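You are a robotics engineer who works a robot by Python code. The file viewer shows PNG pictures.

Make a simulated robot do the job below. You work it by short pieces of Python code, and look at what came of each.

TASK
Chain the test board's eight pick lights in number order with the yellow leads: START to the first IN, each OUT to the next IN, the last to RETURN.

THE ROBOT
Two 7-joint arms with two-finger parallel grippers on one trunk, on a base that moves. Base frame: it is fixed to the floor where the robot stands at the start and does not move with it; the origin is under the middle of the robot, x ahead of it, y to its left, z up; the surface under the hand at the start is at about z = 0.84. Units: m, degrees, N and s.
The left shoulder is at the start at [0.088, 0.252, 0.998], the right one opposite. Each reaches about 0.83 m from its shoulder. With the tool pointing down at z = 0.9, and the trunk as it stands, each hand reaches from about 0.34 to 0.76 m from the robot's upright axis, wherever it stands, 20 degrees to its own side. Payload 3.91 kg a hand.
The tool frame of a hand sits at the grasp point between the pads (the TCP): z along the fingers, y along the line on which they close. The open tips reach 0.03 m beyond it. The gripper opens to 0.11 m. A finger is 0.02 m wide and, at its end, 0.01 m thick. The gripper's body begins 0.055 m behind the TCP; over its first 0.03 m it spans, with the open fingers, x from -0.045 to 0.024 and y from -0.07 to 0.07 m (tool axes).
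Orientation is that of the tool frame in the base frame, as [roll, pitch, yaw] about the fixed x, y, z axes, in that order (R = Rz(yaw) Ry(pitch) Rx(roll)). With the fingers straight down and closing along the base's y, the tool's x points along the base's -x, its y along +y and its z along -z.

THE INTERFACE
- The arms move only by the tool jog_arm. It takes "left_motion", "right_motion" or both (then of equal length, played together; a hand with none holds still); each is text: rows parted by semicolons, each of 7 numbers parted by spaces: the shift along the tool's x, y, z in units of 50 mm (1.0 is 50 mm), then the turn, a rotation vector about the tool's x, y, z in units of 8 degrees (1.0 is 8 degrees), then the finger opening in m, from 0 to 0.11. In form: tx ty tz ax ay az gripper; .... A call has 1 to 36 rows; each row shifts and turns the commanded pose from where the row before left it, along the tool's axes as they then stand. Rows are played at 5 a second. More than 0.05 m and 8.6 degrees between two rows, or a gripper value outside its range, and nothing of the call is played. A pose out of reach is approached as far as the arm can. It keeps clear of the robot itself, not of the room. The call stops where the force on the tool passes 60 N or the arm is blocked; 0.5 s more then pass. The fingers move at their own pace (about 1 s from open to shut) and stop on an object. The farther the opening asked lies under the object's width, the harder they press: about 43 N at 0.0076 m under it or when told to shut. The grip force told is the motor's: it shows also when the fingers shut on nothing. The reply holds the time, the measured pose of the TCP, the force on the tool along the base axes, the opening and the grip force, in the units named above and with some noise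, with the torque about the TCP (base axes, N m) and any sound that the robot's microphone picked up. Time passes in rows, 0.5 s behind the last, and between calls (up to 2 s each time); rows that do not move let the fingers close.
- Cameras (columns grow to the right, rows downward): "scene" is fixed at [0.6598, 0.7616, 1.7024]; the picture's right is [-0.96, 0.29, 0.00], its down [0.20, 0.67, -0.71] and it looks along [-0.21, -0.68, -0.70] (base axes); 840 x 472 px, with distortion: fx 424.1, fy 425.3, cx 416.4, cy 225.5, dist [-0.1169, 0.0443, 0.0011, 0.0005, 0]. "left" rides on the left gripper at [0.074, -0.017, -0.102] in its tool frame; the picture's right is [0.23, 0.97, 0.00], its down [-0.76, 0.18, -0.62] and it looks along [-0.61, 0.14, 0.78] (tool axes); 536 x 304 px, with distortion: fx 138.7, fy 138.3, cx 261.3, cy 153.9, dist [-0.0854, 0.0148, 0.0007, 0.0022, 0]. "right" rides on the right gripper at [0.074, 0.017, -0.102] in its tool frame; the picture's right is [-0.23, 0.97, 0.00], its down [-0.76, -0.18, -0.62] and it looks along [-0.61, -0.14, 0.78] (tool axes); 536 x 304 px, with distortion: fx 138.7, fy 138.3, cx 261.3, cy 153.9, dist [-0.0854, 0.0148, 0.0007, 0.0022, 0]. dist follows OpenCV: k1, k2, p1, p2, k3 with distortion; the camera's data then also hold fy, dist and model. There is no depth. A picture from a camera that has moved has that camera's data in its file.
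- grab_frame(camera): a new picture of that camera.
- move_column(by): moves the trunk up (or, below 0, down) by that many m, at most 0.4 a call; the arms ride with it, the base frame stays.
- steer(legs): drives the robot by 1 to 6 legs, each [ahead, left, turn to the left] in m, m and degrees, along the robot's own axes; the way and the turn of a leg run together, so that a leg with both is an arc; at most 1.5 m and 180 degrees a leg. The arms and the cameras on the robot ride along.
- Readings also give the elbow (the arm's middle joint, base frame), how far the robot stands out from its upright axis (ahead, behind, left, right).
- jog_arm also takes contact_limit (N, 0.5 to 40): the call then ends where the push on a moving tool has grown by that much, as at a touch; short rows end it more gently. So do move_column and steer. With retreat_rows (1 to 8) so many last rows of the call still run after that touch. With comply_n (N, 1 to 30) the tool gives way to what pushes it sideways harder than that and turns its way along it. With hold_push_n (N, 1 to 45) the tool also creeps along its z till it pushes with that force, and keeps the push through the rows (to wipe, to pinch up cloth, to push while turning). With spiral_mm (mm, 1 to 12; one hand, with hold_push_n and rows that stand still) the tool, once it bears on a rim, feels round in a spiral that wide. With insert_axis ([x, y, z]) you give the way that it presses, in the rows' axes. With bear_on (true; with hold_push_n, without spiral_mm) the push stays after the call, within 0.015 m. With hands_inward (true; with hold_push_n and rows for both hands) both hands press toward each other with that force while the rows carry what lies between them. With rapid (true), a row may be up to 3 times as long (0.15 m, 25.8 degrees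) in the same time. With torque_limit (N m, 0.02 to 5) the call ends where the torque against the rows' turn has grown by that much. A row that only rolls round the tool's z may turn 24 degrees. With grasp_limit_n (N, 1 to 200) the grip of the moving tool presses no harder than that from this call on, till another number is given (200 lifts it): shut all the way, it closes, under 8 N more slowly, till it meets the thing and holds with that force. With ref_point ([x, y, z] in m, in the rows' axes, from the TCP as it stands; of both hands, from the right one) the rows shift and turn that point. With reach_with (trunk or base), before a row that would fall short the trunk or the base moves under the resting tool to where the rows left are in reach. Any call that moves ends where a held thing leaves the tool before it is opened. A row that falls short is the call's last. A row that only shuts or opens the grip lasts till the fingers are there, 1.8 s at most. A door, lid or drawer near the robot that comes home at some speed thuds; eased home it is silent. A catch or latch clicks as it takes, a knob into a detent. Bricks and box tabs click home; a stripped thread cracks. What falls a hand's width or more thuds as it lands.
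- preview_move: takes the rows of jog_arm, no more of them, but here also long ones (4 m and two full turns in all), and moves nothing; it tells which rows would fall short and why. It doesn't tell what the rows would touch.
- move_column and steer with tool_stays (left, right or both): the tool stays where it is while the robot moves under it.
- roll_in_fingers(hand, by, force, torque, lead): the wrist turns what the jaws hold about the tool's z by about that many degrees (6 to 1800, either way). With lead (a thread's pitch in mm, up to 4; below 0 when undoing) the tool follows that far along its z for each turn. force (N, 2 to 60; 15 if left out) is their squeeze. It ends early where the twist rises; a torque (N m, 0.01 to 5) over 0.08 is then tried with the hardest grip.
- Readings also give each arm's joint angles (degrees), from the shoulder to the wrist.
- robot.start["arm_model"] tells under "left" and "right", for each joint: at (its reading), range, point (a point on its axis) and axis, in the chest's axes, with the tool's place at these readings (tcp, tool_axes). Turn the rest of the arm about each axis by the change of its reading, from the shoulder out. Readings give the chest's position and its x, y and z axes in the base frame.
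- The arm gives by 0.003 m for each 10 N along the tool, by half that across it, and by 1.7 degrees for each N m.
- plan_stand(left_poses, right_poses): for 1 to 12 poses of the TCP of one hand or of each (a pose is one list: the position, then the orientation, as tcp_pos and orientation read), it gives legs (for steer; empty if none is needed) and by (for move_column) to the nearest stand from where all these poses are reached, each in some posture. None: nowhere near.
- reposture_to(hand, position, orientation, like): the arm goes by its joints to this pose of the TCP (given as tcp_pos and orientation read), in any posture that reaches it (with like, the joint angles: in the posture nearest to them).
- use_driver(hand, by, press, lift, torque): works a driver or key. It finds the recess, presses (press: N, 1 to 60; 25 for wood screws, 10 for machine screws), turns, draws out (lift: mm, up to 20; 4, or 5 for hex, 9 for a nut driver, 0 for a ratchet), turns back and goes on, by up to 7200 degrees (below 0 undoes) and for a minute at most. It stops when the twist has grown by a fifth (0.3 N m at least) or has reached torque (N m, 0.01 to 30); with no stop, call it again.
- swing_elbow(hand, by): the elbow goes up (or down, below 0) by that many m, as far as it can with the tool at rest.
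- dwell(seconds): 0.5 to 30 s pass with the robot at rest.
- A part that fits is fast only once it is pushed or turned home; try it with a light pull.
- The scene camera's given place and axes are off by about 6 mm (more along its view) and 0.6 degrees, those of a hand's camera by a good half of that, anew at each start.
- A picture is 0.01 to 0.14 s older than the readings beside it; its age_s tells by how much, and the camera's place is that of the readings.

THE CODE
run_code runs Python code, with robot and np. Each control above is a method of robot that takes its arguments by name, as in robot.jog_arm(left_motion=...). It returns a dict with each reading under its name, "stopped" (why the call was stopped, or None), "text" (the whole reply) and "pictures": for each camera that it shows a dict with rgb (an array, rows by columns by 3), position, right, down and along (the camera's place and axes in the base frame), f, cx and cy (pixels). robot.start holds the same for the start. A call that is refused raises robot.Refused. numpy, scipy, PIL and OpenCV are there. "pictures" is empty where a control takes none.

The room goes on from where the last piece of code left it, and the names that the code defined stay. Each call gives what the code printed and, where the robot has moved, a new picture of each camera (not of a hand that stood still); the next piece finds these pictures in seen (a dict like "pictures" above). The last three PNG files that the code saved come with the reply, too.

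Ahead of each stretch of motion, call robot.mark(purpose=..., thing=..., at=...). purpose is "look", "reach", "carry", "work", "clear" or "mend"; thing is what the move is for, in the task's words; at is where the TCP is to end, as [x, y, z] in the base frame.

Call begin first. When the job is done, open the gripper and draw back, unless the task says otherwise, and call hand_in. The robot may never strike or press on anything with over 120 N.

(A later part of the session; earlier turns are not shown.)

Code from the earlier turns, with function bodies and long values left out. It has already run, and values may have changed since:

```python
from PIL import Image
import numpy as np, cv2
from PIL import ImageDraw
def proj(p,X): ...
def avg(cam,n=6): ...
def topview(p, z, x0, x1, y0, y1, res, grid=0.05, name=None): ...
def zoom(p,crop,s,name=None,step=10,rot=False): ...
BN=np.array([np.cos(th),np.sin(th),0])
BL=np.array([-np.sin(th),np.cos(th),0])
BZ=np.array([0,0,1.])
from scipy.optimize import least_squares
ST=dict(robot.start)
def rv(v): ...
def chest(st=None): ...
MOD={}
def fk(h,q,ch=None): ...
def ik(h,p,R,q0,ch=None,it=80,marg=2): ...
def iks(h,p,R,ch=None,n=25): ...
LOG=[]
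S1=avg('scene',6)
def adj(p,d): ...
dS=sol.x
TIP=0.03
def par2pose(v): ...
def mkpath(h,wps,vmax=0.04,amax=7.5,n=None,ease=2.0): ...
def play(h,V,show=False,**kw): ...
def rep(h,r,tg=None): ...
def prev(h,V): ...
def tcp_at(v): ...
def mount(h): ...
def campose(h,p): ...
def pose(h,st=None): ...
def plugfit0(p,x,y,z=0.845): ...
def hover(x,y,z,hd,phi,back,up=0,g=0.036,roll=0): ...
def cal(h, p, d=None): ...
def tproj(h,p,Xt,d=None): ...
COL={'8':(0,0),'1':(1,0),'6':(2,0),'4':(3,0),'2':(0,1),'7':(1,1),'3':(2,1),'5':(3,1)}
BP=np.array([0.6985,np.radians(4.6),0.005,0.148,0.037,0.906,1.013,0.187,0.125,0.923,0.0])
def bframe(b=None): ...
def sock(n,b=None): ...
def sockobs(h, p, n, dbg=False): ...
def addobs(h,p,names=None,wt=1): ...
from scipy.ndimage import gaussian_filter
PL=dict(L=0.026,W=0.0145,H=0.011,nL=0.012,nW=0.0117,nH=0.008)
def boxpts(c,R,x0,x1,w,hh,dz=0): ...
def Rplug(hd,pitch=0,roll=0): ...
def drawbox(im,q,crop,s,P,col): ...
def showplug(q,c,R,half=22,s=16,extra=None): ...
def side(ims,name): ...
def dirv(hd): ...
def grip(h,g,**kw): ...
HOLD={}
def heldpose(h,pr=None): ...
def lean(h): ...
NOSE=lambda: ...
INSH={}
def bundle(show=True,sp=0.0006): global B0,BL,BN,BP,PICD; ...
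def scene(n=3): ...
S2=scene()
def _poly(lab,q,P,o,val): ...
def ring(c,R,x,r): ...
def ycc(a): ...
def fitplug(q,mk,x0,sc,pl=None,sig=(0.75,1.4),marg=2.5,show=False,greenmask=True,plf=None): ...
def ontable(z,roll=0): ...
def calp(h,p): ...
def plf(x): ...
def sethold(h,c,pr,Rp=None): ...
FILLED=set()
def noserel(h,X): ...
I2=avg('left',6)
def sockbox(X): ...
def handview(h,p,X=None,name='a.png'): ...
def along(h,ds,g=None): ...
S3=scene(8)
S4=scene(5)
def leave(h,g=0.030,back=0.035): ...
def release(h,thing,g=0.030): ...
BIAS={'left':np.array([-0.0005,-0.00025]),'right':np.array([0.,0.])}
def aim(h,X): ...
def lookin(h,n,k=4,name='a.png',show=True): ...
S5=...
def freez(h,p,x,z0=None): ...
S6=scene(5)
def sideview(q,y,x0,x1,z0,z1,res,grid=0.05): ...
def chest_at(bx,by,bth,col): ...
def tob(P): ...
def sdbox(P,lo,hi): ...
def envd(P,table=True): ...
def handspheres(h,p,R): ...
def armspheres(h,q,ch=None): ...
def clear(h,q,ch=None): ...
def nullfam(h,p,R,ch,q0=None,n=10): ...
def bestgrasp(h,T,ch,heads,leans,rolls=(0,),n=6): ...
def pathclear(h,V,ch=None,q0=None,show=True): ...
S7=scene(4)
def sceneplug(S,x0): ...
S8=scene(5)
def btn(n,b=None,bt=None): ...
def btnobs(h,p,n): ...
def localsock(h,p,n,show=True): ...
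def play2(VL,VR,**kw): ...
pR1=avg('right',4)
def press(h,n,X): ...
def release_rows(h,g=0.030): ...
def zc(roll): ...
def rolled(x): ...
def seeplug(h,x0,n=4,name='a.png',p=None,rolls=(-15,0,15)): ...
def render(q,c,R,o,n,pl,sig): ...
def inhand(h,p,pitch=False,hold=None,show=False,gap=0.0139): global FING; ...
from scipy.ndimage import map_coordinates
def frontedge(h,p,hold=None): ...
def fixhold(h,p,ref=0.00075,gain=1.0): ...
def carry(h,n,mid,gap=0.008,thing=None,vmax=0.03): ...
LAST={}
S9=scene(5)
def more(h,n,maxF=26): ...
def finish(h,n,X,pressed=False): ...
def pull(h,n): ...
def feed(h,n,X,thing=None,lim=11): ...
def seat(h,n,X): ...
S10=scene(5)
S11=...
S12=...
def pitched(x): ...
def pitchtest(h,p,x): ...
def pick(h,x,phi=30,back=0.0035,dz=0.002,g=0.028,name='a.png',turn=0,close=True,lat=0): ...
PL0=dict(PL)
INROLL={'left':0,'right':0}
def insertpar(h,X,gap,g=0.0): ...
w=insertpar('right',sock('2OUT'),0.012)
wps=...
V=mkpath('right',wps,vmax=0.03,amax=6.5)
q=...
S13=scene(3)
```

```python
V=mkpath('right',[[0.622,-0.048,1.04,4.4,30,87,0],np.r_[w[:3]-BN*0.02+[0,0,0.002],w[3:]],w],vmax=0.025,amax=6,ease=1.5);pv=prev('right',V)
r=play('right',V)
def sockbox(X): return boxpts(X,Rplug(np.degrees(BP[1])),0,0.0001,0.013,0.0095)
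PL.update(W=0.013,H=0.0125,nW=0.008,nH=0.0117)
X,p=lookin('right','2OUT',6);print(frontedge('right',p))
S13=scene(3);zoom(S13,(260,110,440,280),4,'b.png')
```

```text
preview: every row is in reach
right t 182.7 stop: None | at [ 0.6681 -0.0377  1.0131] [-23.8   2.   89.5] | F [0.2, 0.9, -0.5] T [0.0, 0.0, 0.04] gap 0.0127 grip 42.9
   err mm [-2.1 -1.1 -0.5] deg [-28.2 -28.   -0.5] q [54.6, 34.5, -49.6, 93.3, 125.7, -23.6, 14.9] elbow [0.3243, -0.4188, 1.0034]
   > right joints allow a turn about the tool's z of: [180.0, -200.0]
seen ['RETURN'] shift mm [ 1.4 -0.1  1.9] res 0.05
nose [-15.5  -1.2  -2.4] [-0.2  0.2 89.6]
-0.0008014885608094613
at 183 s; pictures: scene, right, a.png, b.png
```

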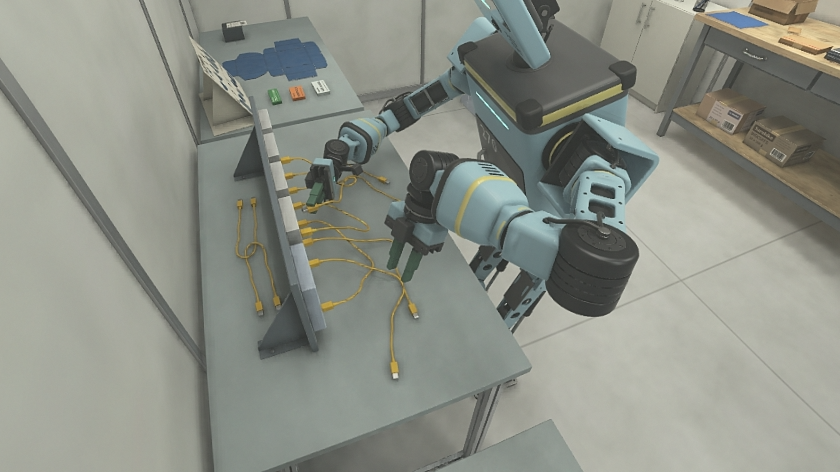

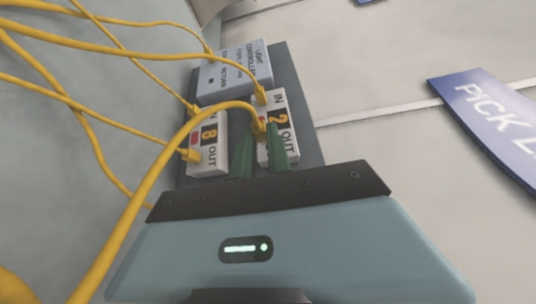

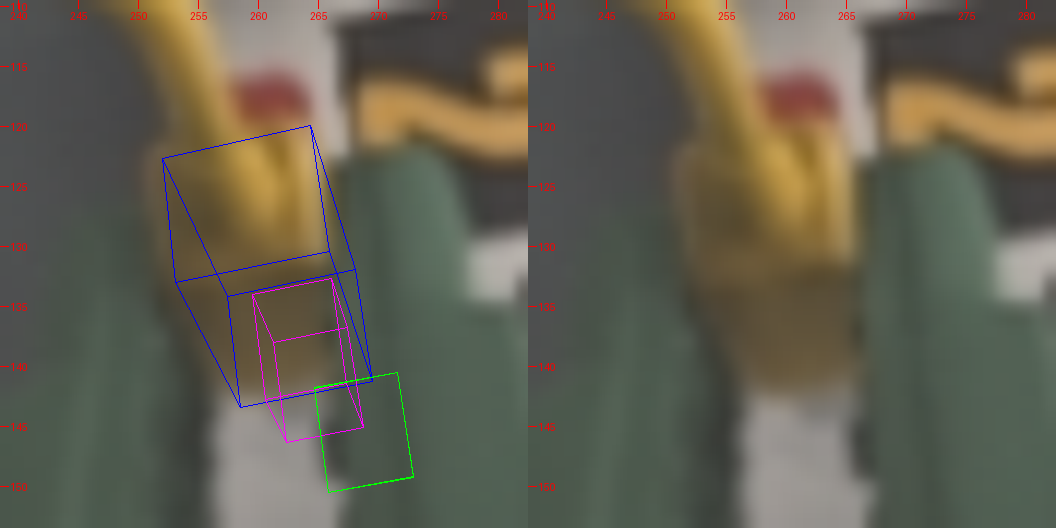

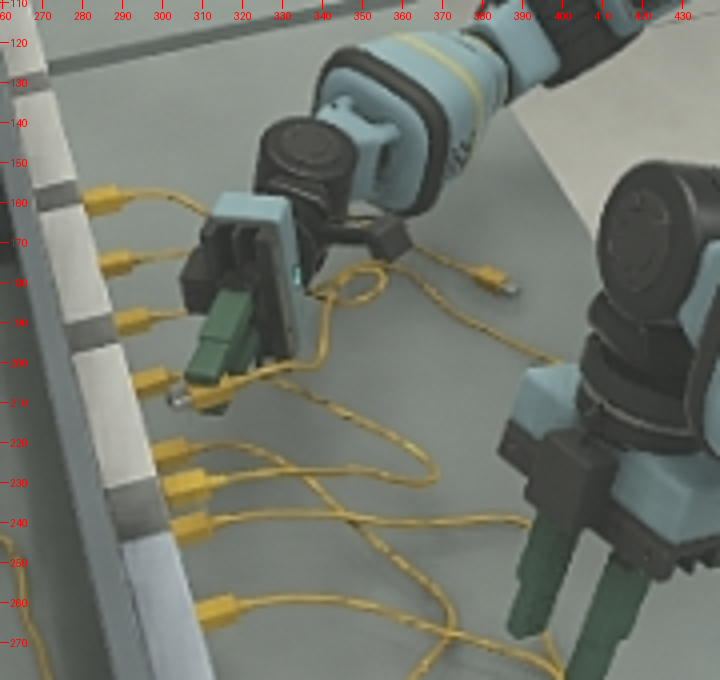

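```python
def modc(n): return (sock(n+'IN')+sock(n+'OUT'))/2
SS_,ZZ_=np.meshgrid(np.arange(-0.056,0.0561,0.0007),np.arange(-0.015,0.0345,0.0007))
def facepts(n): return modc(n)+SS_[...,None]*BL+ZZ_[...,None]*BZ
def samp(img,uv): return cv2.remap(img.astype(np.float32),uv[...,0].astype(np.float32),uv[...,1].astype(np.float32),cv2.INTER_CUBIC)
def occl(h,p):
    f=p['fl']; m=((f[...,1]-f[...,2]>9)&(f[...,0]-f[...,2]>20))|((f[...,1]>f[...,0]+4)&(f.mean(2)<120))
    poly=np.array([(141,190),(163,155),(360,186),(378,216),(420,290),(420,304),(78,304),(80,280)]) if h=='left' else np.array([(144,222),(160,189),(366,157),(394,192),(450,250),(478,304),(100,304),(102,290)])
    mm=m.astype(np.uint8); cv2.fillPoly(mm,[poly.astype(np.int32)],1); mm[:2]=1;mm[-2:]=1;mm[:,:2]=1;mm[:,-2:]=1
    return cv2.dilate(mm,np.ones((5,5))).astype(np.float32)
F0=FILLED.copy();FILLED.discard('3IN')
pr=LAST['p']; e7=localsock('right',pr,'7IN')-sock('7IN');FILLED.update(F0)
TEX=samp(pr['fl'][...,1],proj(cal('right',pr),facepts('7')+e7)); TEX=TEX/np.percentile(TEX,75)
TM=~((np.abs(SS_)<0.0135)&(ZZ_>0.005)&(ZZ_<0.0345))
def facefit(h,p,n,show=True,e0=None):
    q=cal(h,p); oc=occl(h,p); g=p['fl'][...,1]; e=np.zeros(3) if e0 is None else e0.copy(); info=[]
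    for it in range(2):
        items=[]
        for m in COL:
            P=facepts(m); uv=np.nan_to_num(proj(q,P+e),nan=-50)
            ok=TM&(cv2.remap(oc,uv[...,0].astype(np.float32),uv[...,1].astype(np.float32),cv2.INTER_LINEAR,borderValue=1)<0.01)
            for sname,sg in (('IN',1),('OUT',-1)):
                if m+sname in FILLED: ok&=~((np.abs(SS_-sg*BP[4])<0.012)&(np.abs(ZZ_)<0.010))
            ds=np.linalg.norm(np.gradient(uv,axis=1),axis=-1); dz=np.linalg.norm(np.gradient(uv,axis=0),axis=-1)
            if ok.sum()<1200 or np.median(ds[ok])<0.2: continue
            a,b=np.median(ds[ok]),np.median(dz[ok])
            T=gaussian_filter(TEX,(np.sqrt(max((0.75/b)**2-1.3,0.01)),np.sqrt(max((0.75/a)**2-1.0,0.01))),mode='nearest')
            wt=np.sqrt(a*b)/(1+(np.linalg.norm(modc(m)-sock(n))/0.2)**2)
            items.append((m,P[ok],T[ok],wt,np.stack([T[ok],np.ones(ok.sum()),SS_[ok]*10,ZZ_[ok]*10],1)))
        if not items: print('no faces'); return sock(n)
        def f(e):
            o=[]
            for m,P,T,wt,A in items:
                uv=proj(q,P+e); y=map_coordinates(g,[uv[:,1],uv[:,0]],order=1)
                co=np.linalg.lstsq(A,y,rcond=None)[0]; o.append((y-A@co)/np.percentile(y,75)*wt/0.06)
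            return np.r_[np.concatenate(o),e/0.0012]
        s=least_squares(f,e,loss='soft_l1',x_scale=.001,diff_step=None,jac=lambda x:np.stack([(f(x+d)-f(x-d))/0.0004 for d in np.eye(3)*0.0002],1),max_nfev=15); e=s.x
    if show: print('faces',[(i[0],len(i[2])) for i in items],'shift mm',np.round(e*1000,1),'rms %.2f'%np.sqrt(np.mean(s.fun**2)))
    return sock(n)+e
Image.fromarray(np.clip(TEX[::-1,::-1]*200,0,255).astype(np.uint8)).resize((800,350)).save('a.png')
FILLED.clear();FILLED.update({'START','1IN','8OUT','8IN'});localsock('right',pR1,'2IN');facefit('right',pR1,'2IN')
FILLED.clear();localsock('left',I2,'1IN');facefit('left',I2,'1IN');FILLED.update(F0)
X=facefit('right',p,'2OUT');print(noserel('right',X));handview('right',p,X,'b.png')
```

```text
seen ['4IN', '4OUT', '2OUT', '7IN', '7OUT', '3OUT', '5IN', '5OUT', 'b1', 'b4', 'b2', 'b7', 'b5'] shift mm [2.1 0.4 0.9] res 0.13
seen ['RETURN', '1OUT', '6IN', '6OUT', '4IN', '4OUT', '2OUT', '7IN', '7OUT', '3IN', '3OUT', '5IN', '5OUT', 'b6', 'b4', 'b7', 'b3', 'b5'] shift mm [1.7 0.6 0.4] res 0.16
faces [('8', 3957), ('1', 6365), ('6', 7106), ('4', 6062), ('2', 5165), ('7', 9400), ('3', 8675), ('5', 7500)] shift mm [1.8 1.  0.4] rms 0.13
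seen ['START', 'RETURN', '8IN', '8OUT', '1OUT', '6IN', '6OUT', '3IN', 'b8', 'b1', 'b6', 'b3'] shift mm [ 1.4  0.3 -0.1] res 0.12
faces [('8', 9474), ('1', 6086), ('6', 9624), ('3', 6396)] shift mm [ 1.8  0.5 -0.1] rms 0.27
faces [('8', 3472), ('2', 3421)] shift mm [2.8 2.1 1.5] rms 0.22
(array([-17. ,  -2.9,  -2.1]), array([-0.2,  0.2, 89.6]))
at 183 s; pictures: a.png, b.png
```

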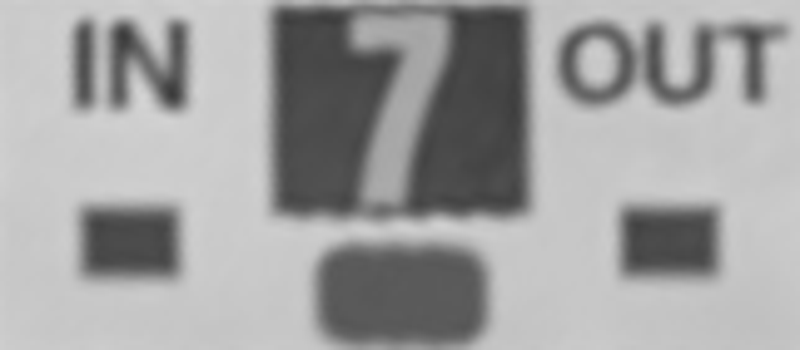

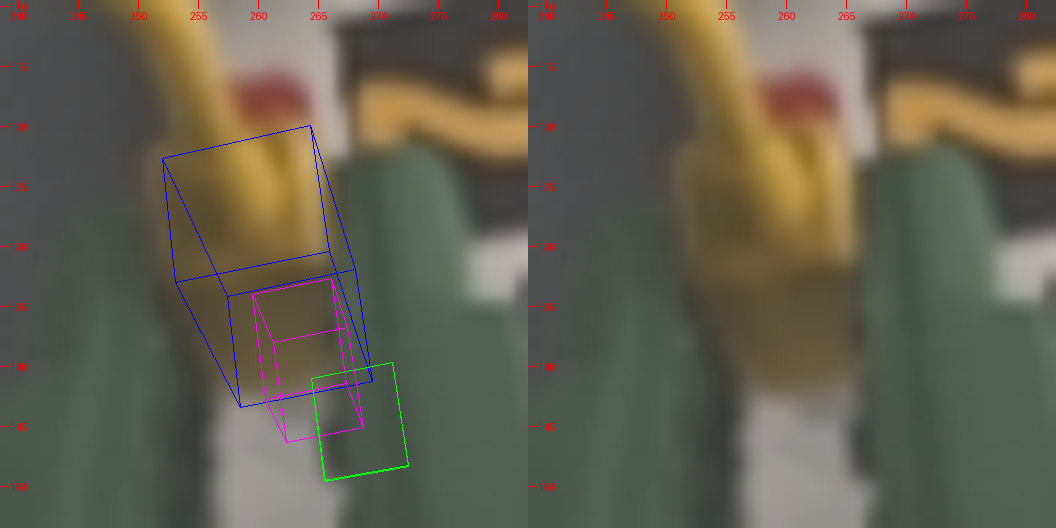

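```python
def repitch(h,deg,dz=0):
    a=HOLD[h]['a']; up=np.cross(a,[0,1.,0]); HOLD[h]['o']=HOLD[h]['o']+up*dz; HOLD[h]['a']=a*np.cos(np.radians(deg))+up*np.sin(np.radians(deg)); print('lean',lean(h))
repitch('right',-2.5,-0.0005)
BR=BIAS['right'].copy(); BIAS['right']=np.array([0.0,0.0003])
_ls=localsock
def lookin(h,n,k=4,name='a.png',show=True):
    p=avg(h,k);X=facefit(h,p,n,show,e0=np.array([0.0015,0.0008,0.0003]));print('nose',*noserel(h,aim(h,X)))
    if name: handview(h,p,X,name)
    return X,p
r=play('right',np.array([insertpar('right',aim('right',X),g) for g in (0.012,0.007,0.004,0.003)]))
X,p=lookin('right','2OUT',6)
```

```text
lean 32.4262769965194
right t 184.3 stop: None | at [ 0.6815 -0.0328  1.017 ] [ 164.9 -167.2   89.5] | F [-0.1, -0.1, -1.1] T [-0.01, 0.02, 0.02] gap 0.0127 grip 43.5
   err mm [-0.4  1.4  1.6] deg [ 160.5 -199.6   -0.5] q [55.9, 33.2, -51.0, 91.4, 127.4, -20.9, 13.4] elbow [0.3332, -0.4186, 1.0086]
   > right joints allow a turn about the tool's z of: [180.0, -200.0]
faces [('8', 2937), ('2', 3242)] shift mm [2.6 2.7 2.8] rms 0.23
nose [-3.2  0.8  0.4] [ 0.2 -0.2 90.4]
at 184 s; pictures: scene, right, a.png
```

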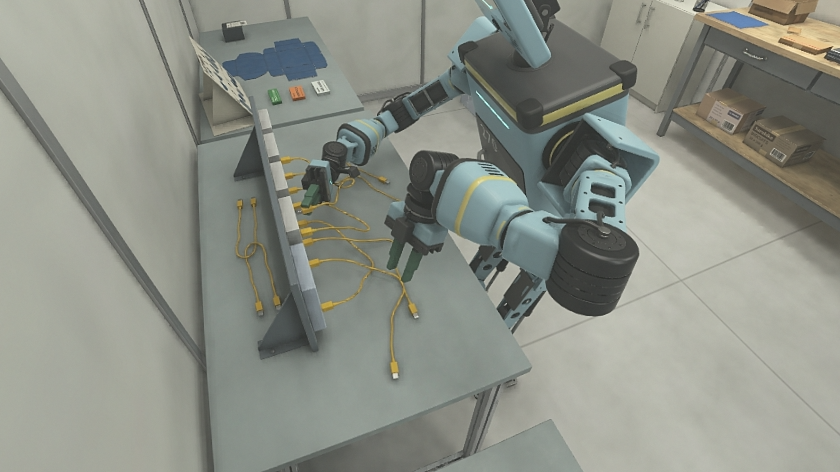

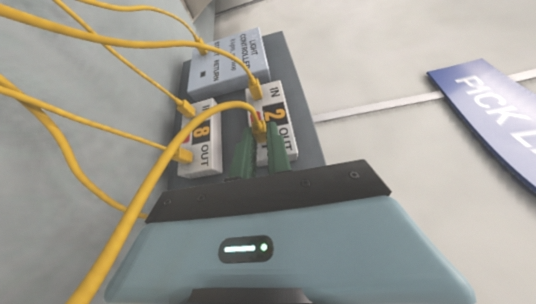

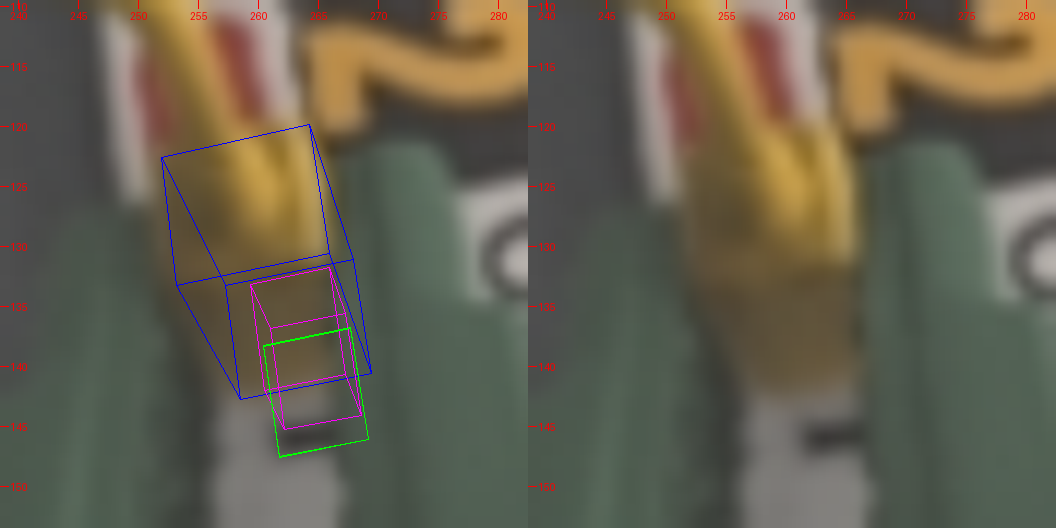

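```python
ok=seat('right','2OUT',X);print(ok)
S14=scene(3);zoom(S14,(260,110,440,280),4,'b.png')
```

```text
right t 185.5 stop: None | at [ 0.6891 -0.0325  1.0154] [ 73.3 101.3  89.8] | F [-3.5, -0.6, 2.5] T [0.04, -0.07, 0.09] gap 0.0127 grip 42.6
   err mm [-2.1  0.3 -1.3] deg [69.  68.9 -0.2] q [56.9, 32.4, -51.0, 89.5, 127.1, -21.6, 13.5] elbow [0.336, -0.409, 1.0083]
   > right joints allow a turn about the tool's z of: [180.0, -200.0]
nose [4.8 0.5 0.3] [ 0.1 -0.2 89.9]
right t 187.0 stop: None | at [ 0.6973 -0.0319  1.0163] [11.8 39.4 89.8] | F [-14.1, -2.7, 0.4] T [-0.01, 0.0, 0.24] gap 0.0127 grip 42.8
   err mm [-5.4 -0.4  0.9] deg [-61.5 -61.9   0. ] q [57.8, 30.8, -50.3, 86.6, 127.3, -23.8, 12.9] elbow [0.3439, -0.4034, 1.0081]
   > right joints allow a turn about the tool's z of: [180.0, -190.0]
   > heard: snap
nose [13.5  1.   0.3] [ 0.5 -0.  89.8]
right t 187.7 stop: None | at [ 0.6976 -0.0316  1.0152] [ 2.4 30.6 89.8] | F [-0.3, 1.3, -0.8] T [-0.05, 0.06, 0.07] gap 0.0127 grip 42.9
   err mm [ 8.9  1.  -1.1] deg [-9.4 -8.8  0. ] q [57.6, 31.4, -50.7, 87.8, 126.8, -22.4, 13.6] elbow [0.3429, -0.4053, 1.01]
   > right joints allow a turn about the tool's z of: [180.0, -200.0]
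nose [13.5  0.9  0.3] [-0.1  0.  89.8]
pull -0.2 N, depth 13.5 -> 13.5
False
at 188 s; pictures: scene, right, a.png, b.png
```

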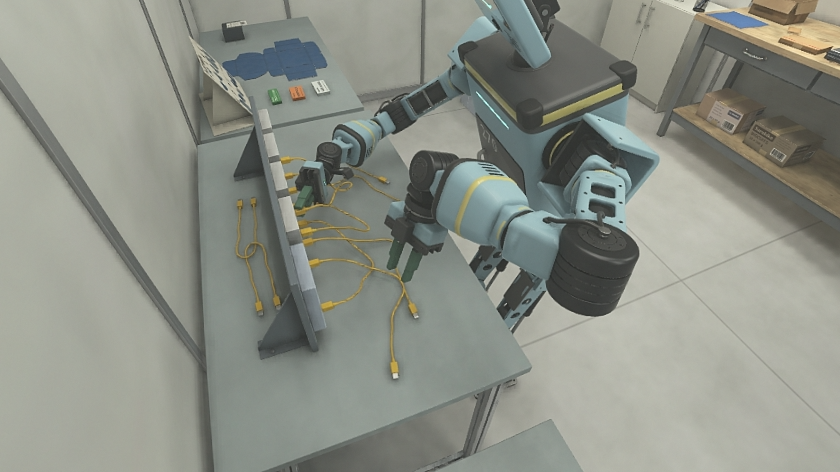

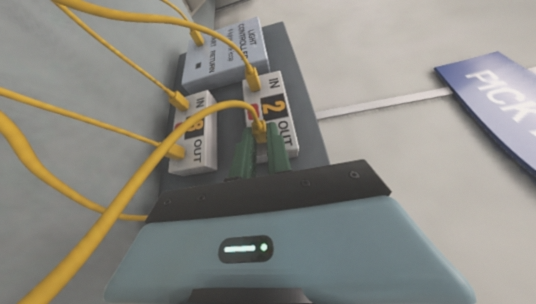

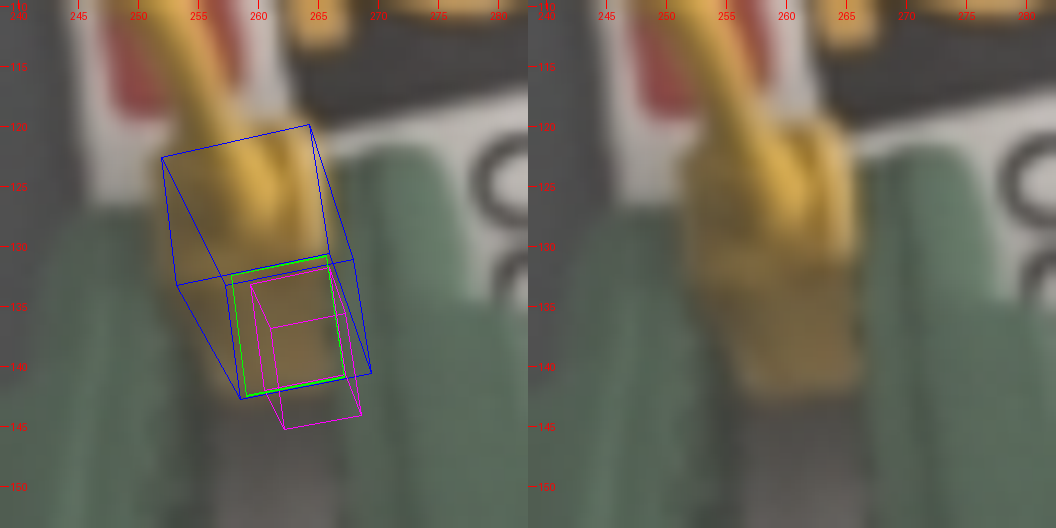

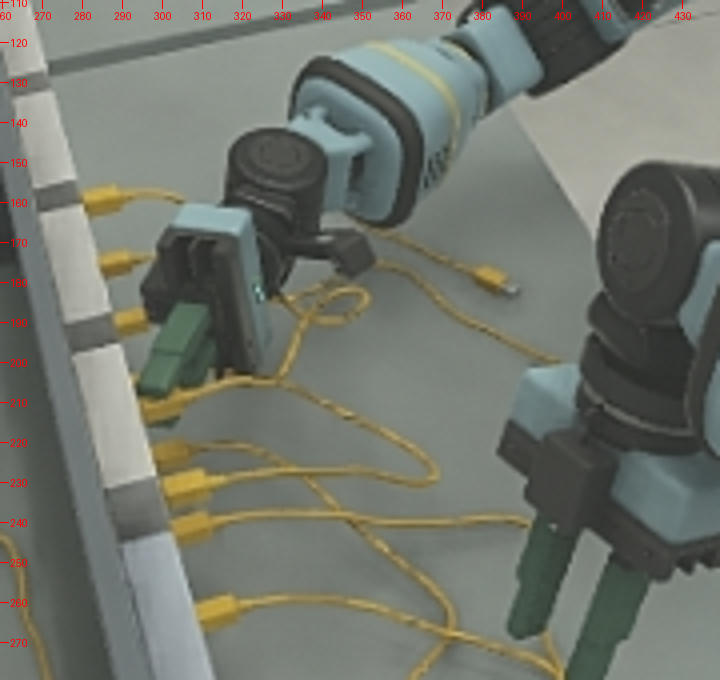

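```python
r=play('right',along('right',[-0.0032]))
X,p=lookin('right','2OUT',2,name=None)
def overlay(S,st,crop,s,hands=('left','right')):
    im=zoom(S,crop,s,step=20); d=ImageDraw.Draw(im)
    for h in hands:
        C,rr=armspheres(h,st[h+'_joint angles'],chest(st))
        for c,r_ in zip(C,rr):
            t=np.linspace(0,2*np.pi,40); v=c-S['position']; v/=np.linalg.norm(v); a=np.cross(v,[0,0,1]);a/=np.linalg.norm(a);b=np.cross(v,a)
            uv=(proj(S,c+r_*(np.cos(t)[:,None]*a+np.sin(t)[:,None]*b))-np.array(crop[:2])+.5)*s; d.line([tuple(x) for x in uv],fill=(255,0,0))
    return im
S15=scene(4)
overlay(S15,ST,(280,50,660,330),4).save('a.png')
overlay(adj(S1,dS),LOG[0],(340,20,660,230),4,('left',)).save('b.png')
```

```text
right t 188.1 stop: None | at [ 0.6972 -0.032   1.0175] [28.  56.8 89.8] | F [8.1, 3.8, -0.8] T [-0.01, 0.0, -0.07] gap 0.0127 grip 42.2
   err mm [ 2.8 -0.1  2.3] deg [25.5 26.2 -0. ] q [57.5, 31.7, -51.0, 88.5, 126.3, -21.3, 14.2] elbow [0.342, -0.4092, 1.0098]
   > right joints allow a turn about the tool's z of: [180.0, -200.0]
faces [('8', 3789), ('2', 3778)] shift mm [2.  2.1 3.3] rms 0.39
nose [13.2  0.6  0.3] [-0.8 -0.1 89.8]
at 188 s; pictures: scene, a.png, b.png
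```

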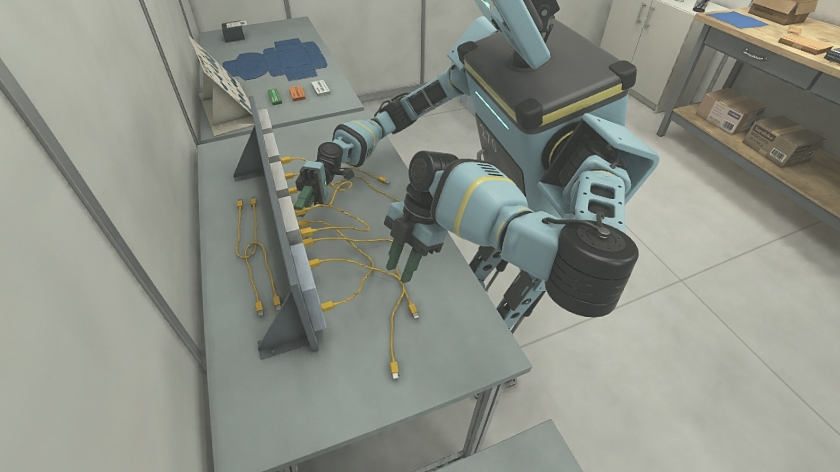

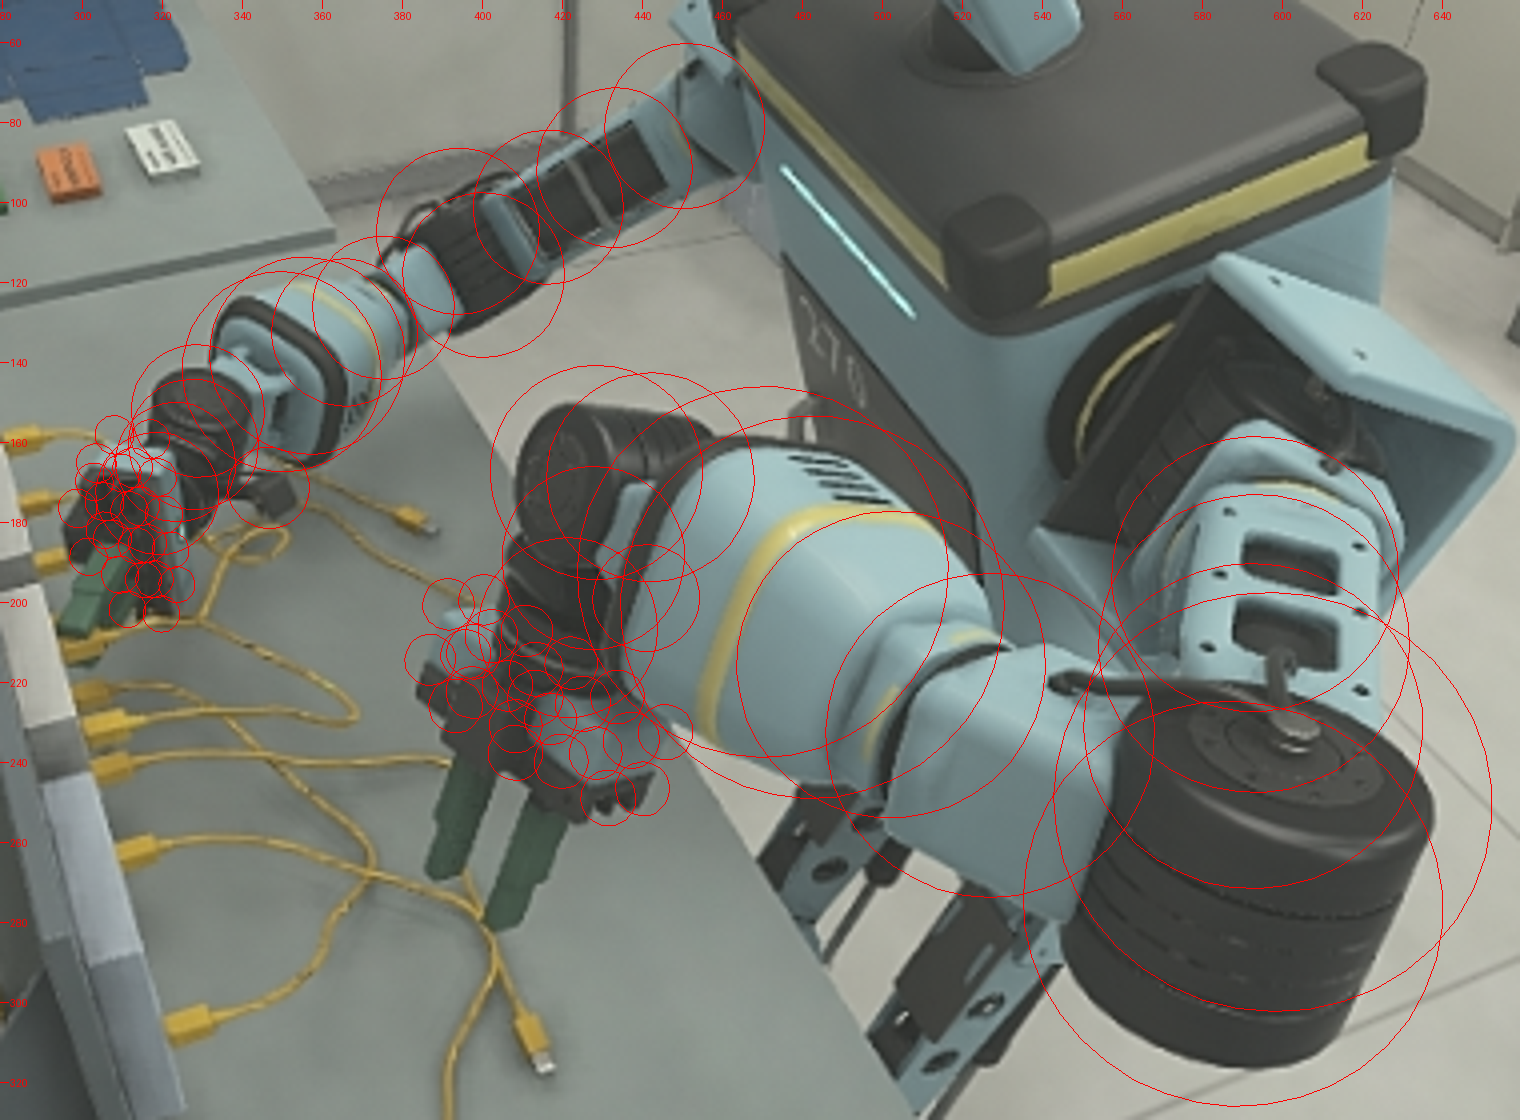

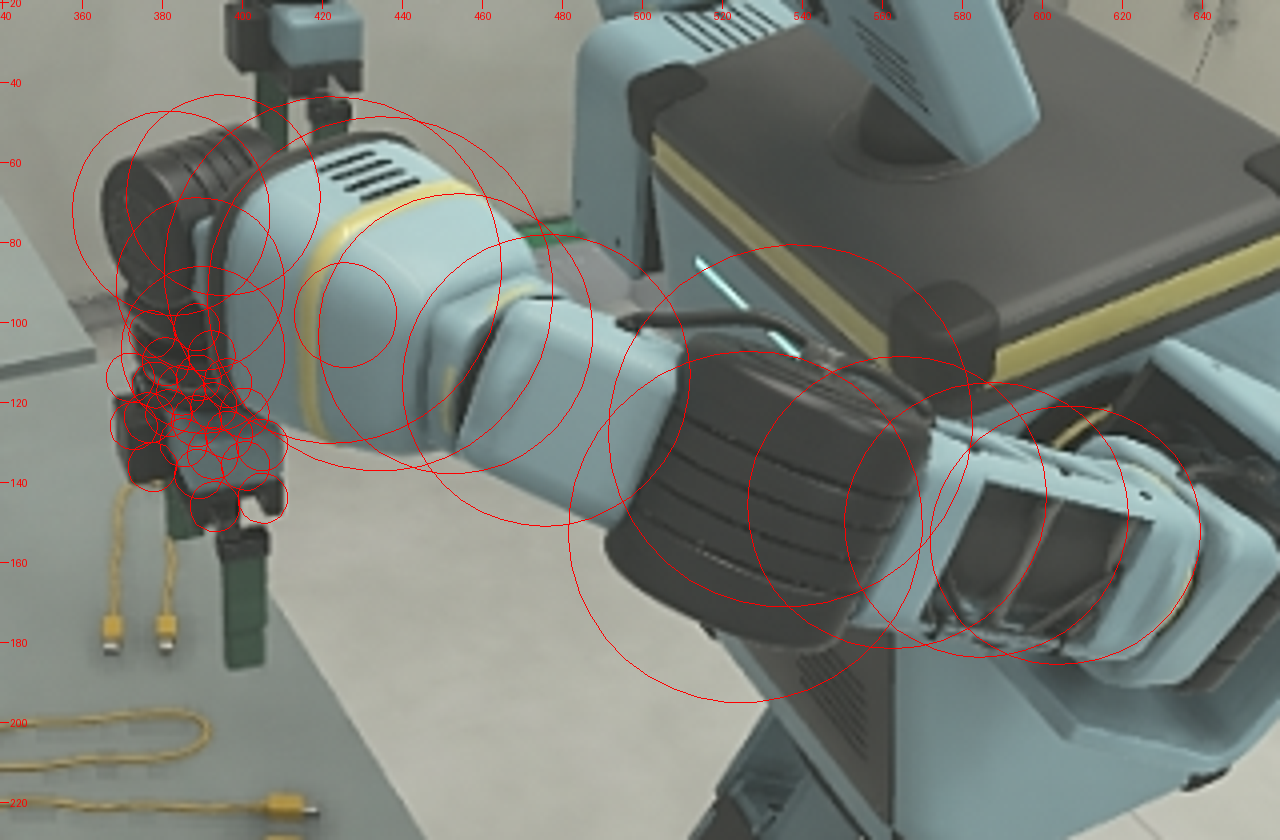

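```python
FILLED.add('2OUT'); PL.update(PL0); BIAS['right']=BR
Sav=dict(S15); Sav['fl']=np.mean([s['fl'] for s in (S1,S2,S3,S4,S5,S6,S7,S8,S9,S10,S11,S12,S13,S14,S15)],0); Sav['rgb']=np.clip(Sav['fl']+.5,0,255).astype(np.uint8)
side([zoom(Sav,(228,230,272,268),18,step=5),topview(Sav,0.841,0.79,0.92,-0.18,-0.04,0.00019,grid=0.01)],'a.png')
x8=sceneplug(Sav,[0.84,0.087,95]);x9=sceneplug(Sav,[0.88,-0.325,-90]);print(tob(np.r_[x8[:2],0]),tob(np.r_[x9[:2],0]))
BODY=np.array([[x,y,z] for y in (-0.165,0.165) for x,z in ((-0.03,0.84),(-0.02,0.80),(0.0,0.75))]+[[0.0,y,0.84] for y in (-0.08,0.08)])
def bodymargin(b):
    P=np.array([b[0],b[1],0])+BODY@rv([0,0,np.radians(b[2])]).T; return -0.395-tob(P)[:,0].max()
def stand_for(h,s,rel,margin=0.04,col=0.257):
    # base pose with that shoulder at board coordinate s, turned rel to the board, margin to the table's edge
    th=np.degrees(BP[1])+rel; b=np.array([0.2,0.,th])
    for i in range(3):
        b[:2]+=BN[:2]*(bodymargin(b)-margin); ch=chest_at(*b,col); sh=tob(ch[0]+ch[1]@MOD[h]['pt'][1]); b[:2]+=BL[:2]*(s-sh[1])
    return b,chest_at(*b,col),sh
def bestgrasp(h,T,ch,heads,leans,rolls=(0,)):
    out=[]
    for hd in heads:
        for ph in leans:
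            for ro in rolls:
                p,R=par2pose(np.r_[T,hd,ph,ro]); m=MOD[h]
                if np.linalg.norm(p-R[:,2]*0.19-(ch[0]+ch[1]@m['pt'][1]))>0.636: continue
                q0=np.array([110,45,-130,60,-60,60,-130+hd]) if h=='left' else np.array([110,45,-130,60,120,-60,50-hd])
                q,e=ik(h,p,R,q0,ch)
                if e>1e-3: continue
                best=(clear(h,q,ch),q)
                for sg in (1,-1):
                    qq=q.copy()
                    for k in range(8):
                        pp,RR,pts,axs=fk(h,qq,ch); J=np.r_[np.cross(axs,pp-pts).T,axs.T]; nv=np.linalg.svd(J)[2][-1]
                        if k==0: nv0=nv*sg
                        nv=nv*np.sign(nv@nv0); nv0=nv
                        qq,e=ik(h,p,R,qq+nv*12,ch,it=10)
                        if e>1e-3: break
                        c=clear(h,qq,ch)
                        if c[0]>best[0][0]: best=(c,qq)
                out.append((float(round(best[0][0],3)),best[0][1],hd,ph,ro,np.round(best[1]).astype(int).tolist()))
    return sorted(out,reverse=True)[:2]
for h,rel in (('right',35),('right',50),('left',-35),('left',-50)):
    for s in (-0.25,-0.1,0.05):
        b,ch,sh=stand_for(h,s,rel); print(h,rel,s,np.round(b,3),np.round(sh,3))
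        print('   apex8',bestgrasp(h,[0.84,-0.135,0.842],ch,[4],[-15,-22]))
        print('   apex9',bestgrasp(h,[0.865,-0.087,0.842],ch,[4],[-10,-17]))
        print('   plug8',bestgrasp(h,np.r_[x8[:2],0.847],ch,[95],[0,25],[10,20,28]))
        print('   plug9',bestgrasp(h,np.r_[x9[:2],0.847],ch,[-90],[0,25],[-10,-20,-28]))
```

```text
scene plug [ 0.8392  0.0937 96.1105] 4.1
scene plug [  0.8782  -0.3101 -92.4352] 3.3
[0.1418 0.0831 0.    ] [ 0.1499 -0.3225  0.    ]
right 35 -0.25 [ 0.18  -0.097 39.366] [-0.367 -0.25   1.259]
   apex8 [(0.005, 7, 4, -15, 0, [104, 40, -145, 55, 139, -62, 29]), (0.005, 7, 4, -22, 0, [98, 36, -145, 40, 148, -74, 21])]
   apex9 [(0.007, 7, 4, -10, 0, [101, 33, -145, 46, 141, -61, 30])]
   plug8 [(-0.023, 7, 95, 25, 10, [93, 21, -135, 31, 162, -56, -69])]
   plug9 [(0.009, 7, -90, 0, -20, [94, 50, -145, 33, 148, -76, 96]), (0.005, 7, -90, 25, -20, [92, 40, -145, 31, 126, -82, 108])]
right 35 -0.1 [ 0.169  0.053 39.366] [-0.367 -0.1    1.259]
   apex8 [(0.003, 7, 4, -22, 0, [99, 52, -145, 45, 142, -73, 10]), (-0.001, 7, 4, -15, 0, [106, 58, -145, 59, 132, -63, 18])]
   apex9 [(0.012, 7, 4, -17, 0, [99, 46, -145, 41, 143, -70, 13]), (0.008, 7, 4, -10, 0, [105, 52, -145, 56, 133, -59, 22])]
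   plug8 [(0.005, 7, 95, 0, 10, [103, 30, -145, 48, 140, -61, -57]), (-0.002, 7, 95, 25, 20, [92, 38, -132, 37, 162, -67, -78])]
   plug9 [(-0.01, 7, -90, 0, -10, [94, 65, -145, 34, 145, -67, 83]), (-0.011, 7, -90, 25, -10, [99, 60, -145, 46, 112, -66, 110])]
right 35 0.05 [ 0.158  0.202 39.366] [-0.367  0.05   1.259]
   apex8 [(-0.013, 7, 4, -15, 0, [98, 66, -145, 43, 138, -68, -3])]
   apex9 [(-0.003, 7, 4, -10, 0, [101, 63, -145, 46, 136, -62, 3])]
   plug8 [(0.013, 7, 95, 0, 20, [99, 43, -145, 42, 144, -73, -75]), (0.009, 7, 95, 0, 10, [107, 50, -145, 61, 130, -58, -63])]
   plug9 []
right 50 -0.25 [ 0.152 -0.148 54.366] [-0.354 -0.25   1.259]
   apex8 [(0.014, 7, 4, -22, 0, [100, 53, -145, 48, 146, -70, 24]), (0.009, 37, 4, -15, 0, [106, 58, -145, 61, 135, -60, 33])]
   apex9 [(0.015, 7, 4, -17, 0, [97, 45, -145, 37, 150, -71, 24]), (0.014, 7, 4, -10, 0, [104, 50, -145, 52, 138, -59, 33])]
   plug8 [(-0.012, 7, 95, 25, 10, [95, 39, -135, 40, 162, -50, -67])]
   plug9 [(0.014, 9, -90, 0, -20, [97, 68, -145, 42, 145, -72, 99]), (0.009, 9, -90, 25, -20, [95, 58, -145, 41, 125, -79, 113])]
right 50 -0.1 [ 0.141  0.002 54.366] [-0.354 -0.1    1.259]
   apex8 [(0.009, 7, 4, -22, 0, [102, 69, -145, 52, 139, -70, 13]), (0.001, 7, 4, -15, 0, [109, 76, -145, 64, 126, -62, 22])]
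   apex9 [(0.018, 9, 4, -17, 0, [101, 63, -145, 49, 140, -67, 16]), (0.011, 7, 4, -10, 0, [108, 70, -145, 61, 127, -58, 26])]
   plug8 [(0.012, 7, 95, 0, 10, [105, 47, -145, 54, 137, -58, -53]), (0.01, 7, 95, 0, 20, [94, 39, -145, 30, 154, -76, -67])]
   plug9 [(0.005, 7, -90, 25, -20, [83, 66, -145, 28, 132, -76, 94]), (-0.003, 7, -90, 0, -10, [97, 83, -145, 42, 142, -63, 86])]
right 50 0.05 [ 0.13   0.151 54.366] [-0.354  0.05   1.259]
   apex8 [(-0.003, 7, 4, -22, 0, [85, 73, -145, 32, 153, -76, -10]), (-0.009, 7, 4, -15, 0, [102, 84, -145, 50, 134, -66, 0])]
   apex9 [(0.009, 7, 4, -17, 0, [92, 72, -145, 37, 148, -71, -3]), (-0.0, 7, 4, -10, 0, [105, 81, -145, 53, 130, -61, 7])]
   plug8 [(0.019, 9, 95, 0, 20, [102, 60, -145, 49, 141, -70, -72]), (0.011, 7, 95, 0, 10, [111, 68, -145, 66, 124, -58, -59])]
   plug9 []
left -35 -0.25 [  0.21   -0.483 -30.634] [-0.367 -0.25   1.259]
   apex8 [(-0.005, 7, 4, -15, 0, [105, 62, -145, 55, -48, 64, -169]), (-0.02, 7, 4, -22, 0, [78, 61, -95, 41, -72, 85, -170])]
   apex9 [(-0.039, 7, 4, -10, 0, [60, 68, -64, 47, -90, 79, -170])]
   plug8 [(-0.029, 7, 95, 25, 10, [88, 64, -145, 31, -58, 62, -91])]
   plug9 []
left -35 -0.1 [  0.198  -0.333 -30.634] [-0.367 -0.1    1.259]
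   apex8 [(0.007, 7, 4, -22, 0, [99, 43, -145, 45, -36, 72, -163]), (0.004, 7, 4, -15, 0, [105, 48, -145, 59, -45, 62, -155])]
   apex9 [(0.012, 7, 4, -17, 0, [99, 46, -145, 41, -37, 70, -168]), (0.008, 7, 4, -10, 0, [105, 52, -145, 56, -47, 59, -159])]
   plug8 [(-0.005, 7, 95, 25, 20, [94, 52, -145, 37, -60, 76, -80]), (-0.006, 7, 95, 0, 10, [103, 67, -145, 48, -46, 62, -89])]
   plug9 []
left -35 0.05 [  0.187  -0.183 -30.634] [-0.367  0.05   1.259]
   apex8 [(-0.003, 7, 4, -15, 0, [100, 27, -145, 43, -34, 66, -149])]
   apex9 [(0.007, 7, 4, -10, 0, [102, 33, -145, 46, -39, 61, -151])]
   plug8 [(0.011, 7, 95, 0, 20, [99, 49, -145, 42, -37, 73, -80]), (0.005, 7, 95, 0, 10, [108, 58, -145, 61, -52, 58, -68])]
   plug9 []
left -50 -0.25 [  0.174  -0.436 -45.634] [-0.354 -0.25   1.259]
   apex8 [(-0.004, 7, 4, -15, 0, [109, 81, -145, 60, -55, 64, -165]), (-0.004, 7, 4, -22, 0, [82, 77, -115, 48, -55, 76, -170])]
   apex9 [(-0.012, 7, 4, -10, 0, [61, 84, -88, 53, -64, 66, -170])]
   plug8 [(-0.019, 7, 95, 25, 10, [88, 81, -145, 40, -58, 58, -87])]
   plug9 []
left -50 -0.1 [  0.163  -0.287 -45.634] [-0.354 -0.1    1.259]
   apex8 [(0.014, 7, 4, -22, 0, [102, 60, -145, 52, -38, 69, -160]), (0.007, 7, 4, -15, 0, [108, 66, -145, 64, -50, 61, -151])]
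   apex9 [(0.018, 9, 4, -17, 0, [101, 64, -145, 49, -40, 67, -164]), (0.011, 7, 4, -10, 0, [108, 70, -145, 61, -53, 58, -155])]
   plug8 [(0.004, 7, 95, 0, 20, [85, 72, -145, 30, -26, 76, -100]), (0.003, 7, 95, 25, 20, [95, 70, -145, 45, -62, 73, -76])]
   plug9 []
left -50 0.05 [  0.152  -0.137 -45.634] [-0.354  0.05   1.259]
   apex8 [(0.005, 7, 4, -15, 0, [102, 44, -145, 50, -37, 63, -146]), (0.003, 7, 4, -22, 0, [94, 39, -145, 32, -26, 76, -155])]
   apex9 [(0.016, 7, 4, -17, 0, [97, 45, -145, 37, -31, 71, -157]), (0.014, 7, 4, -10, 0, [104, 50, -145, 53, -42, 59, -147])]
   plug8 [(0.017, 7, 95, 0, 20, [101, 67, -145, 49, -40, 70, -77]), (0.01, 7, 95, 25, 20, [98, 56, -145, 47, -59, 78, -63])]
   plug9 []
at 188 s; pictures: a.png
```

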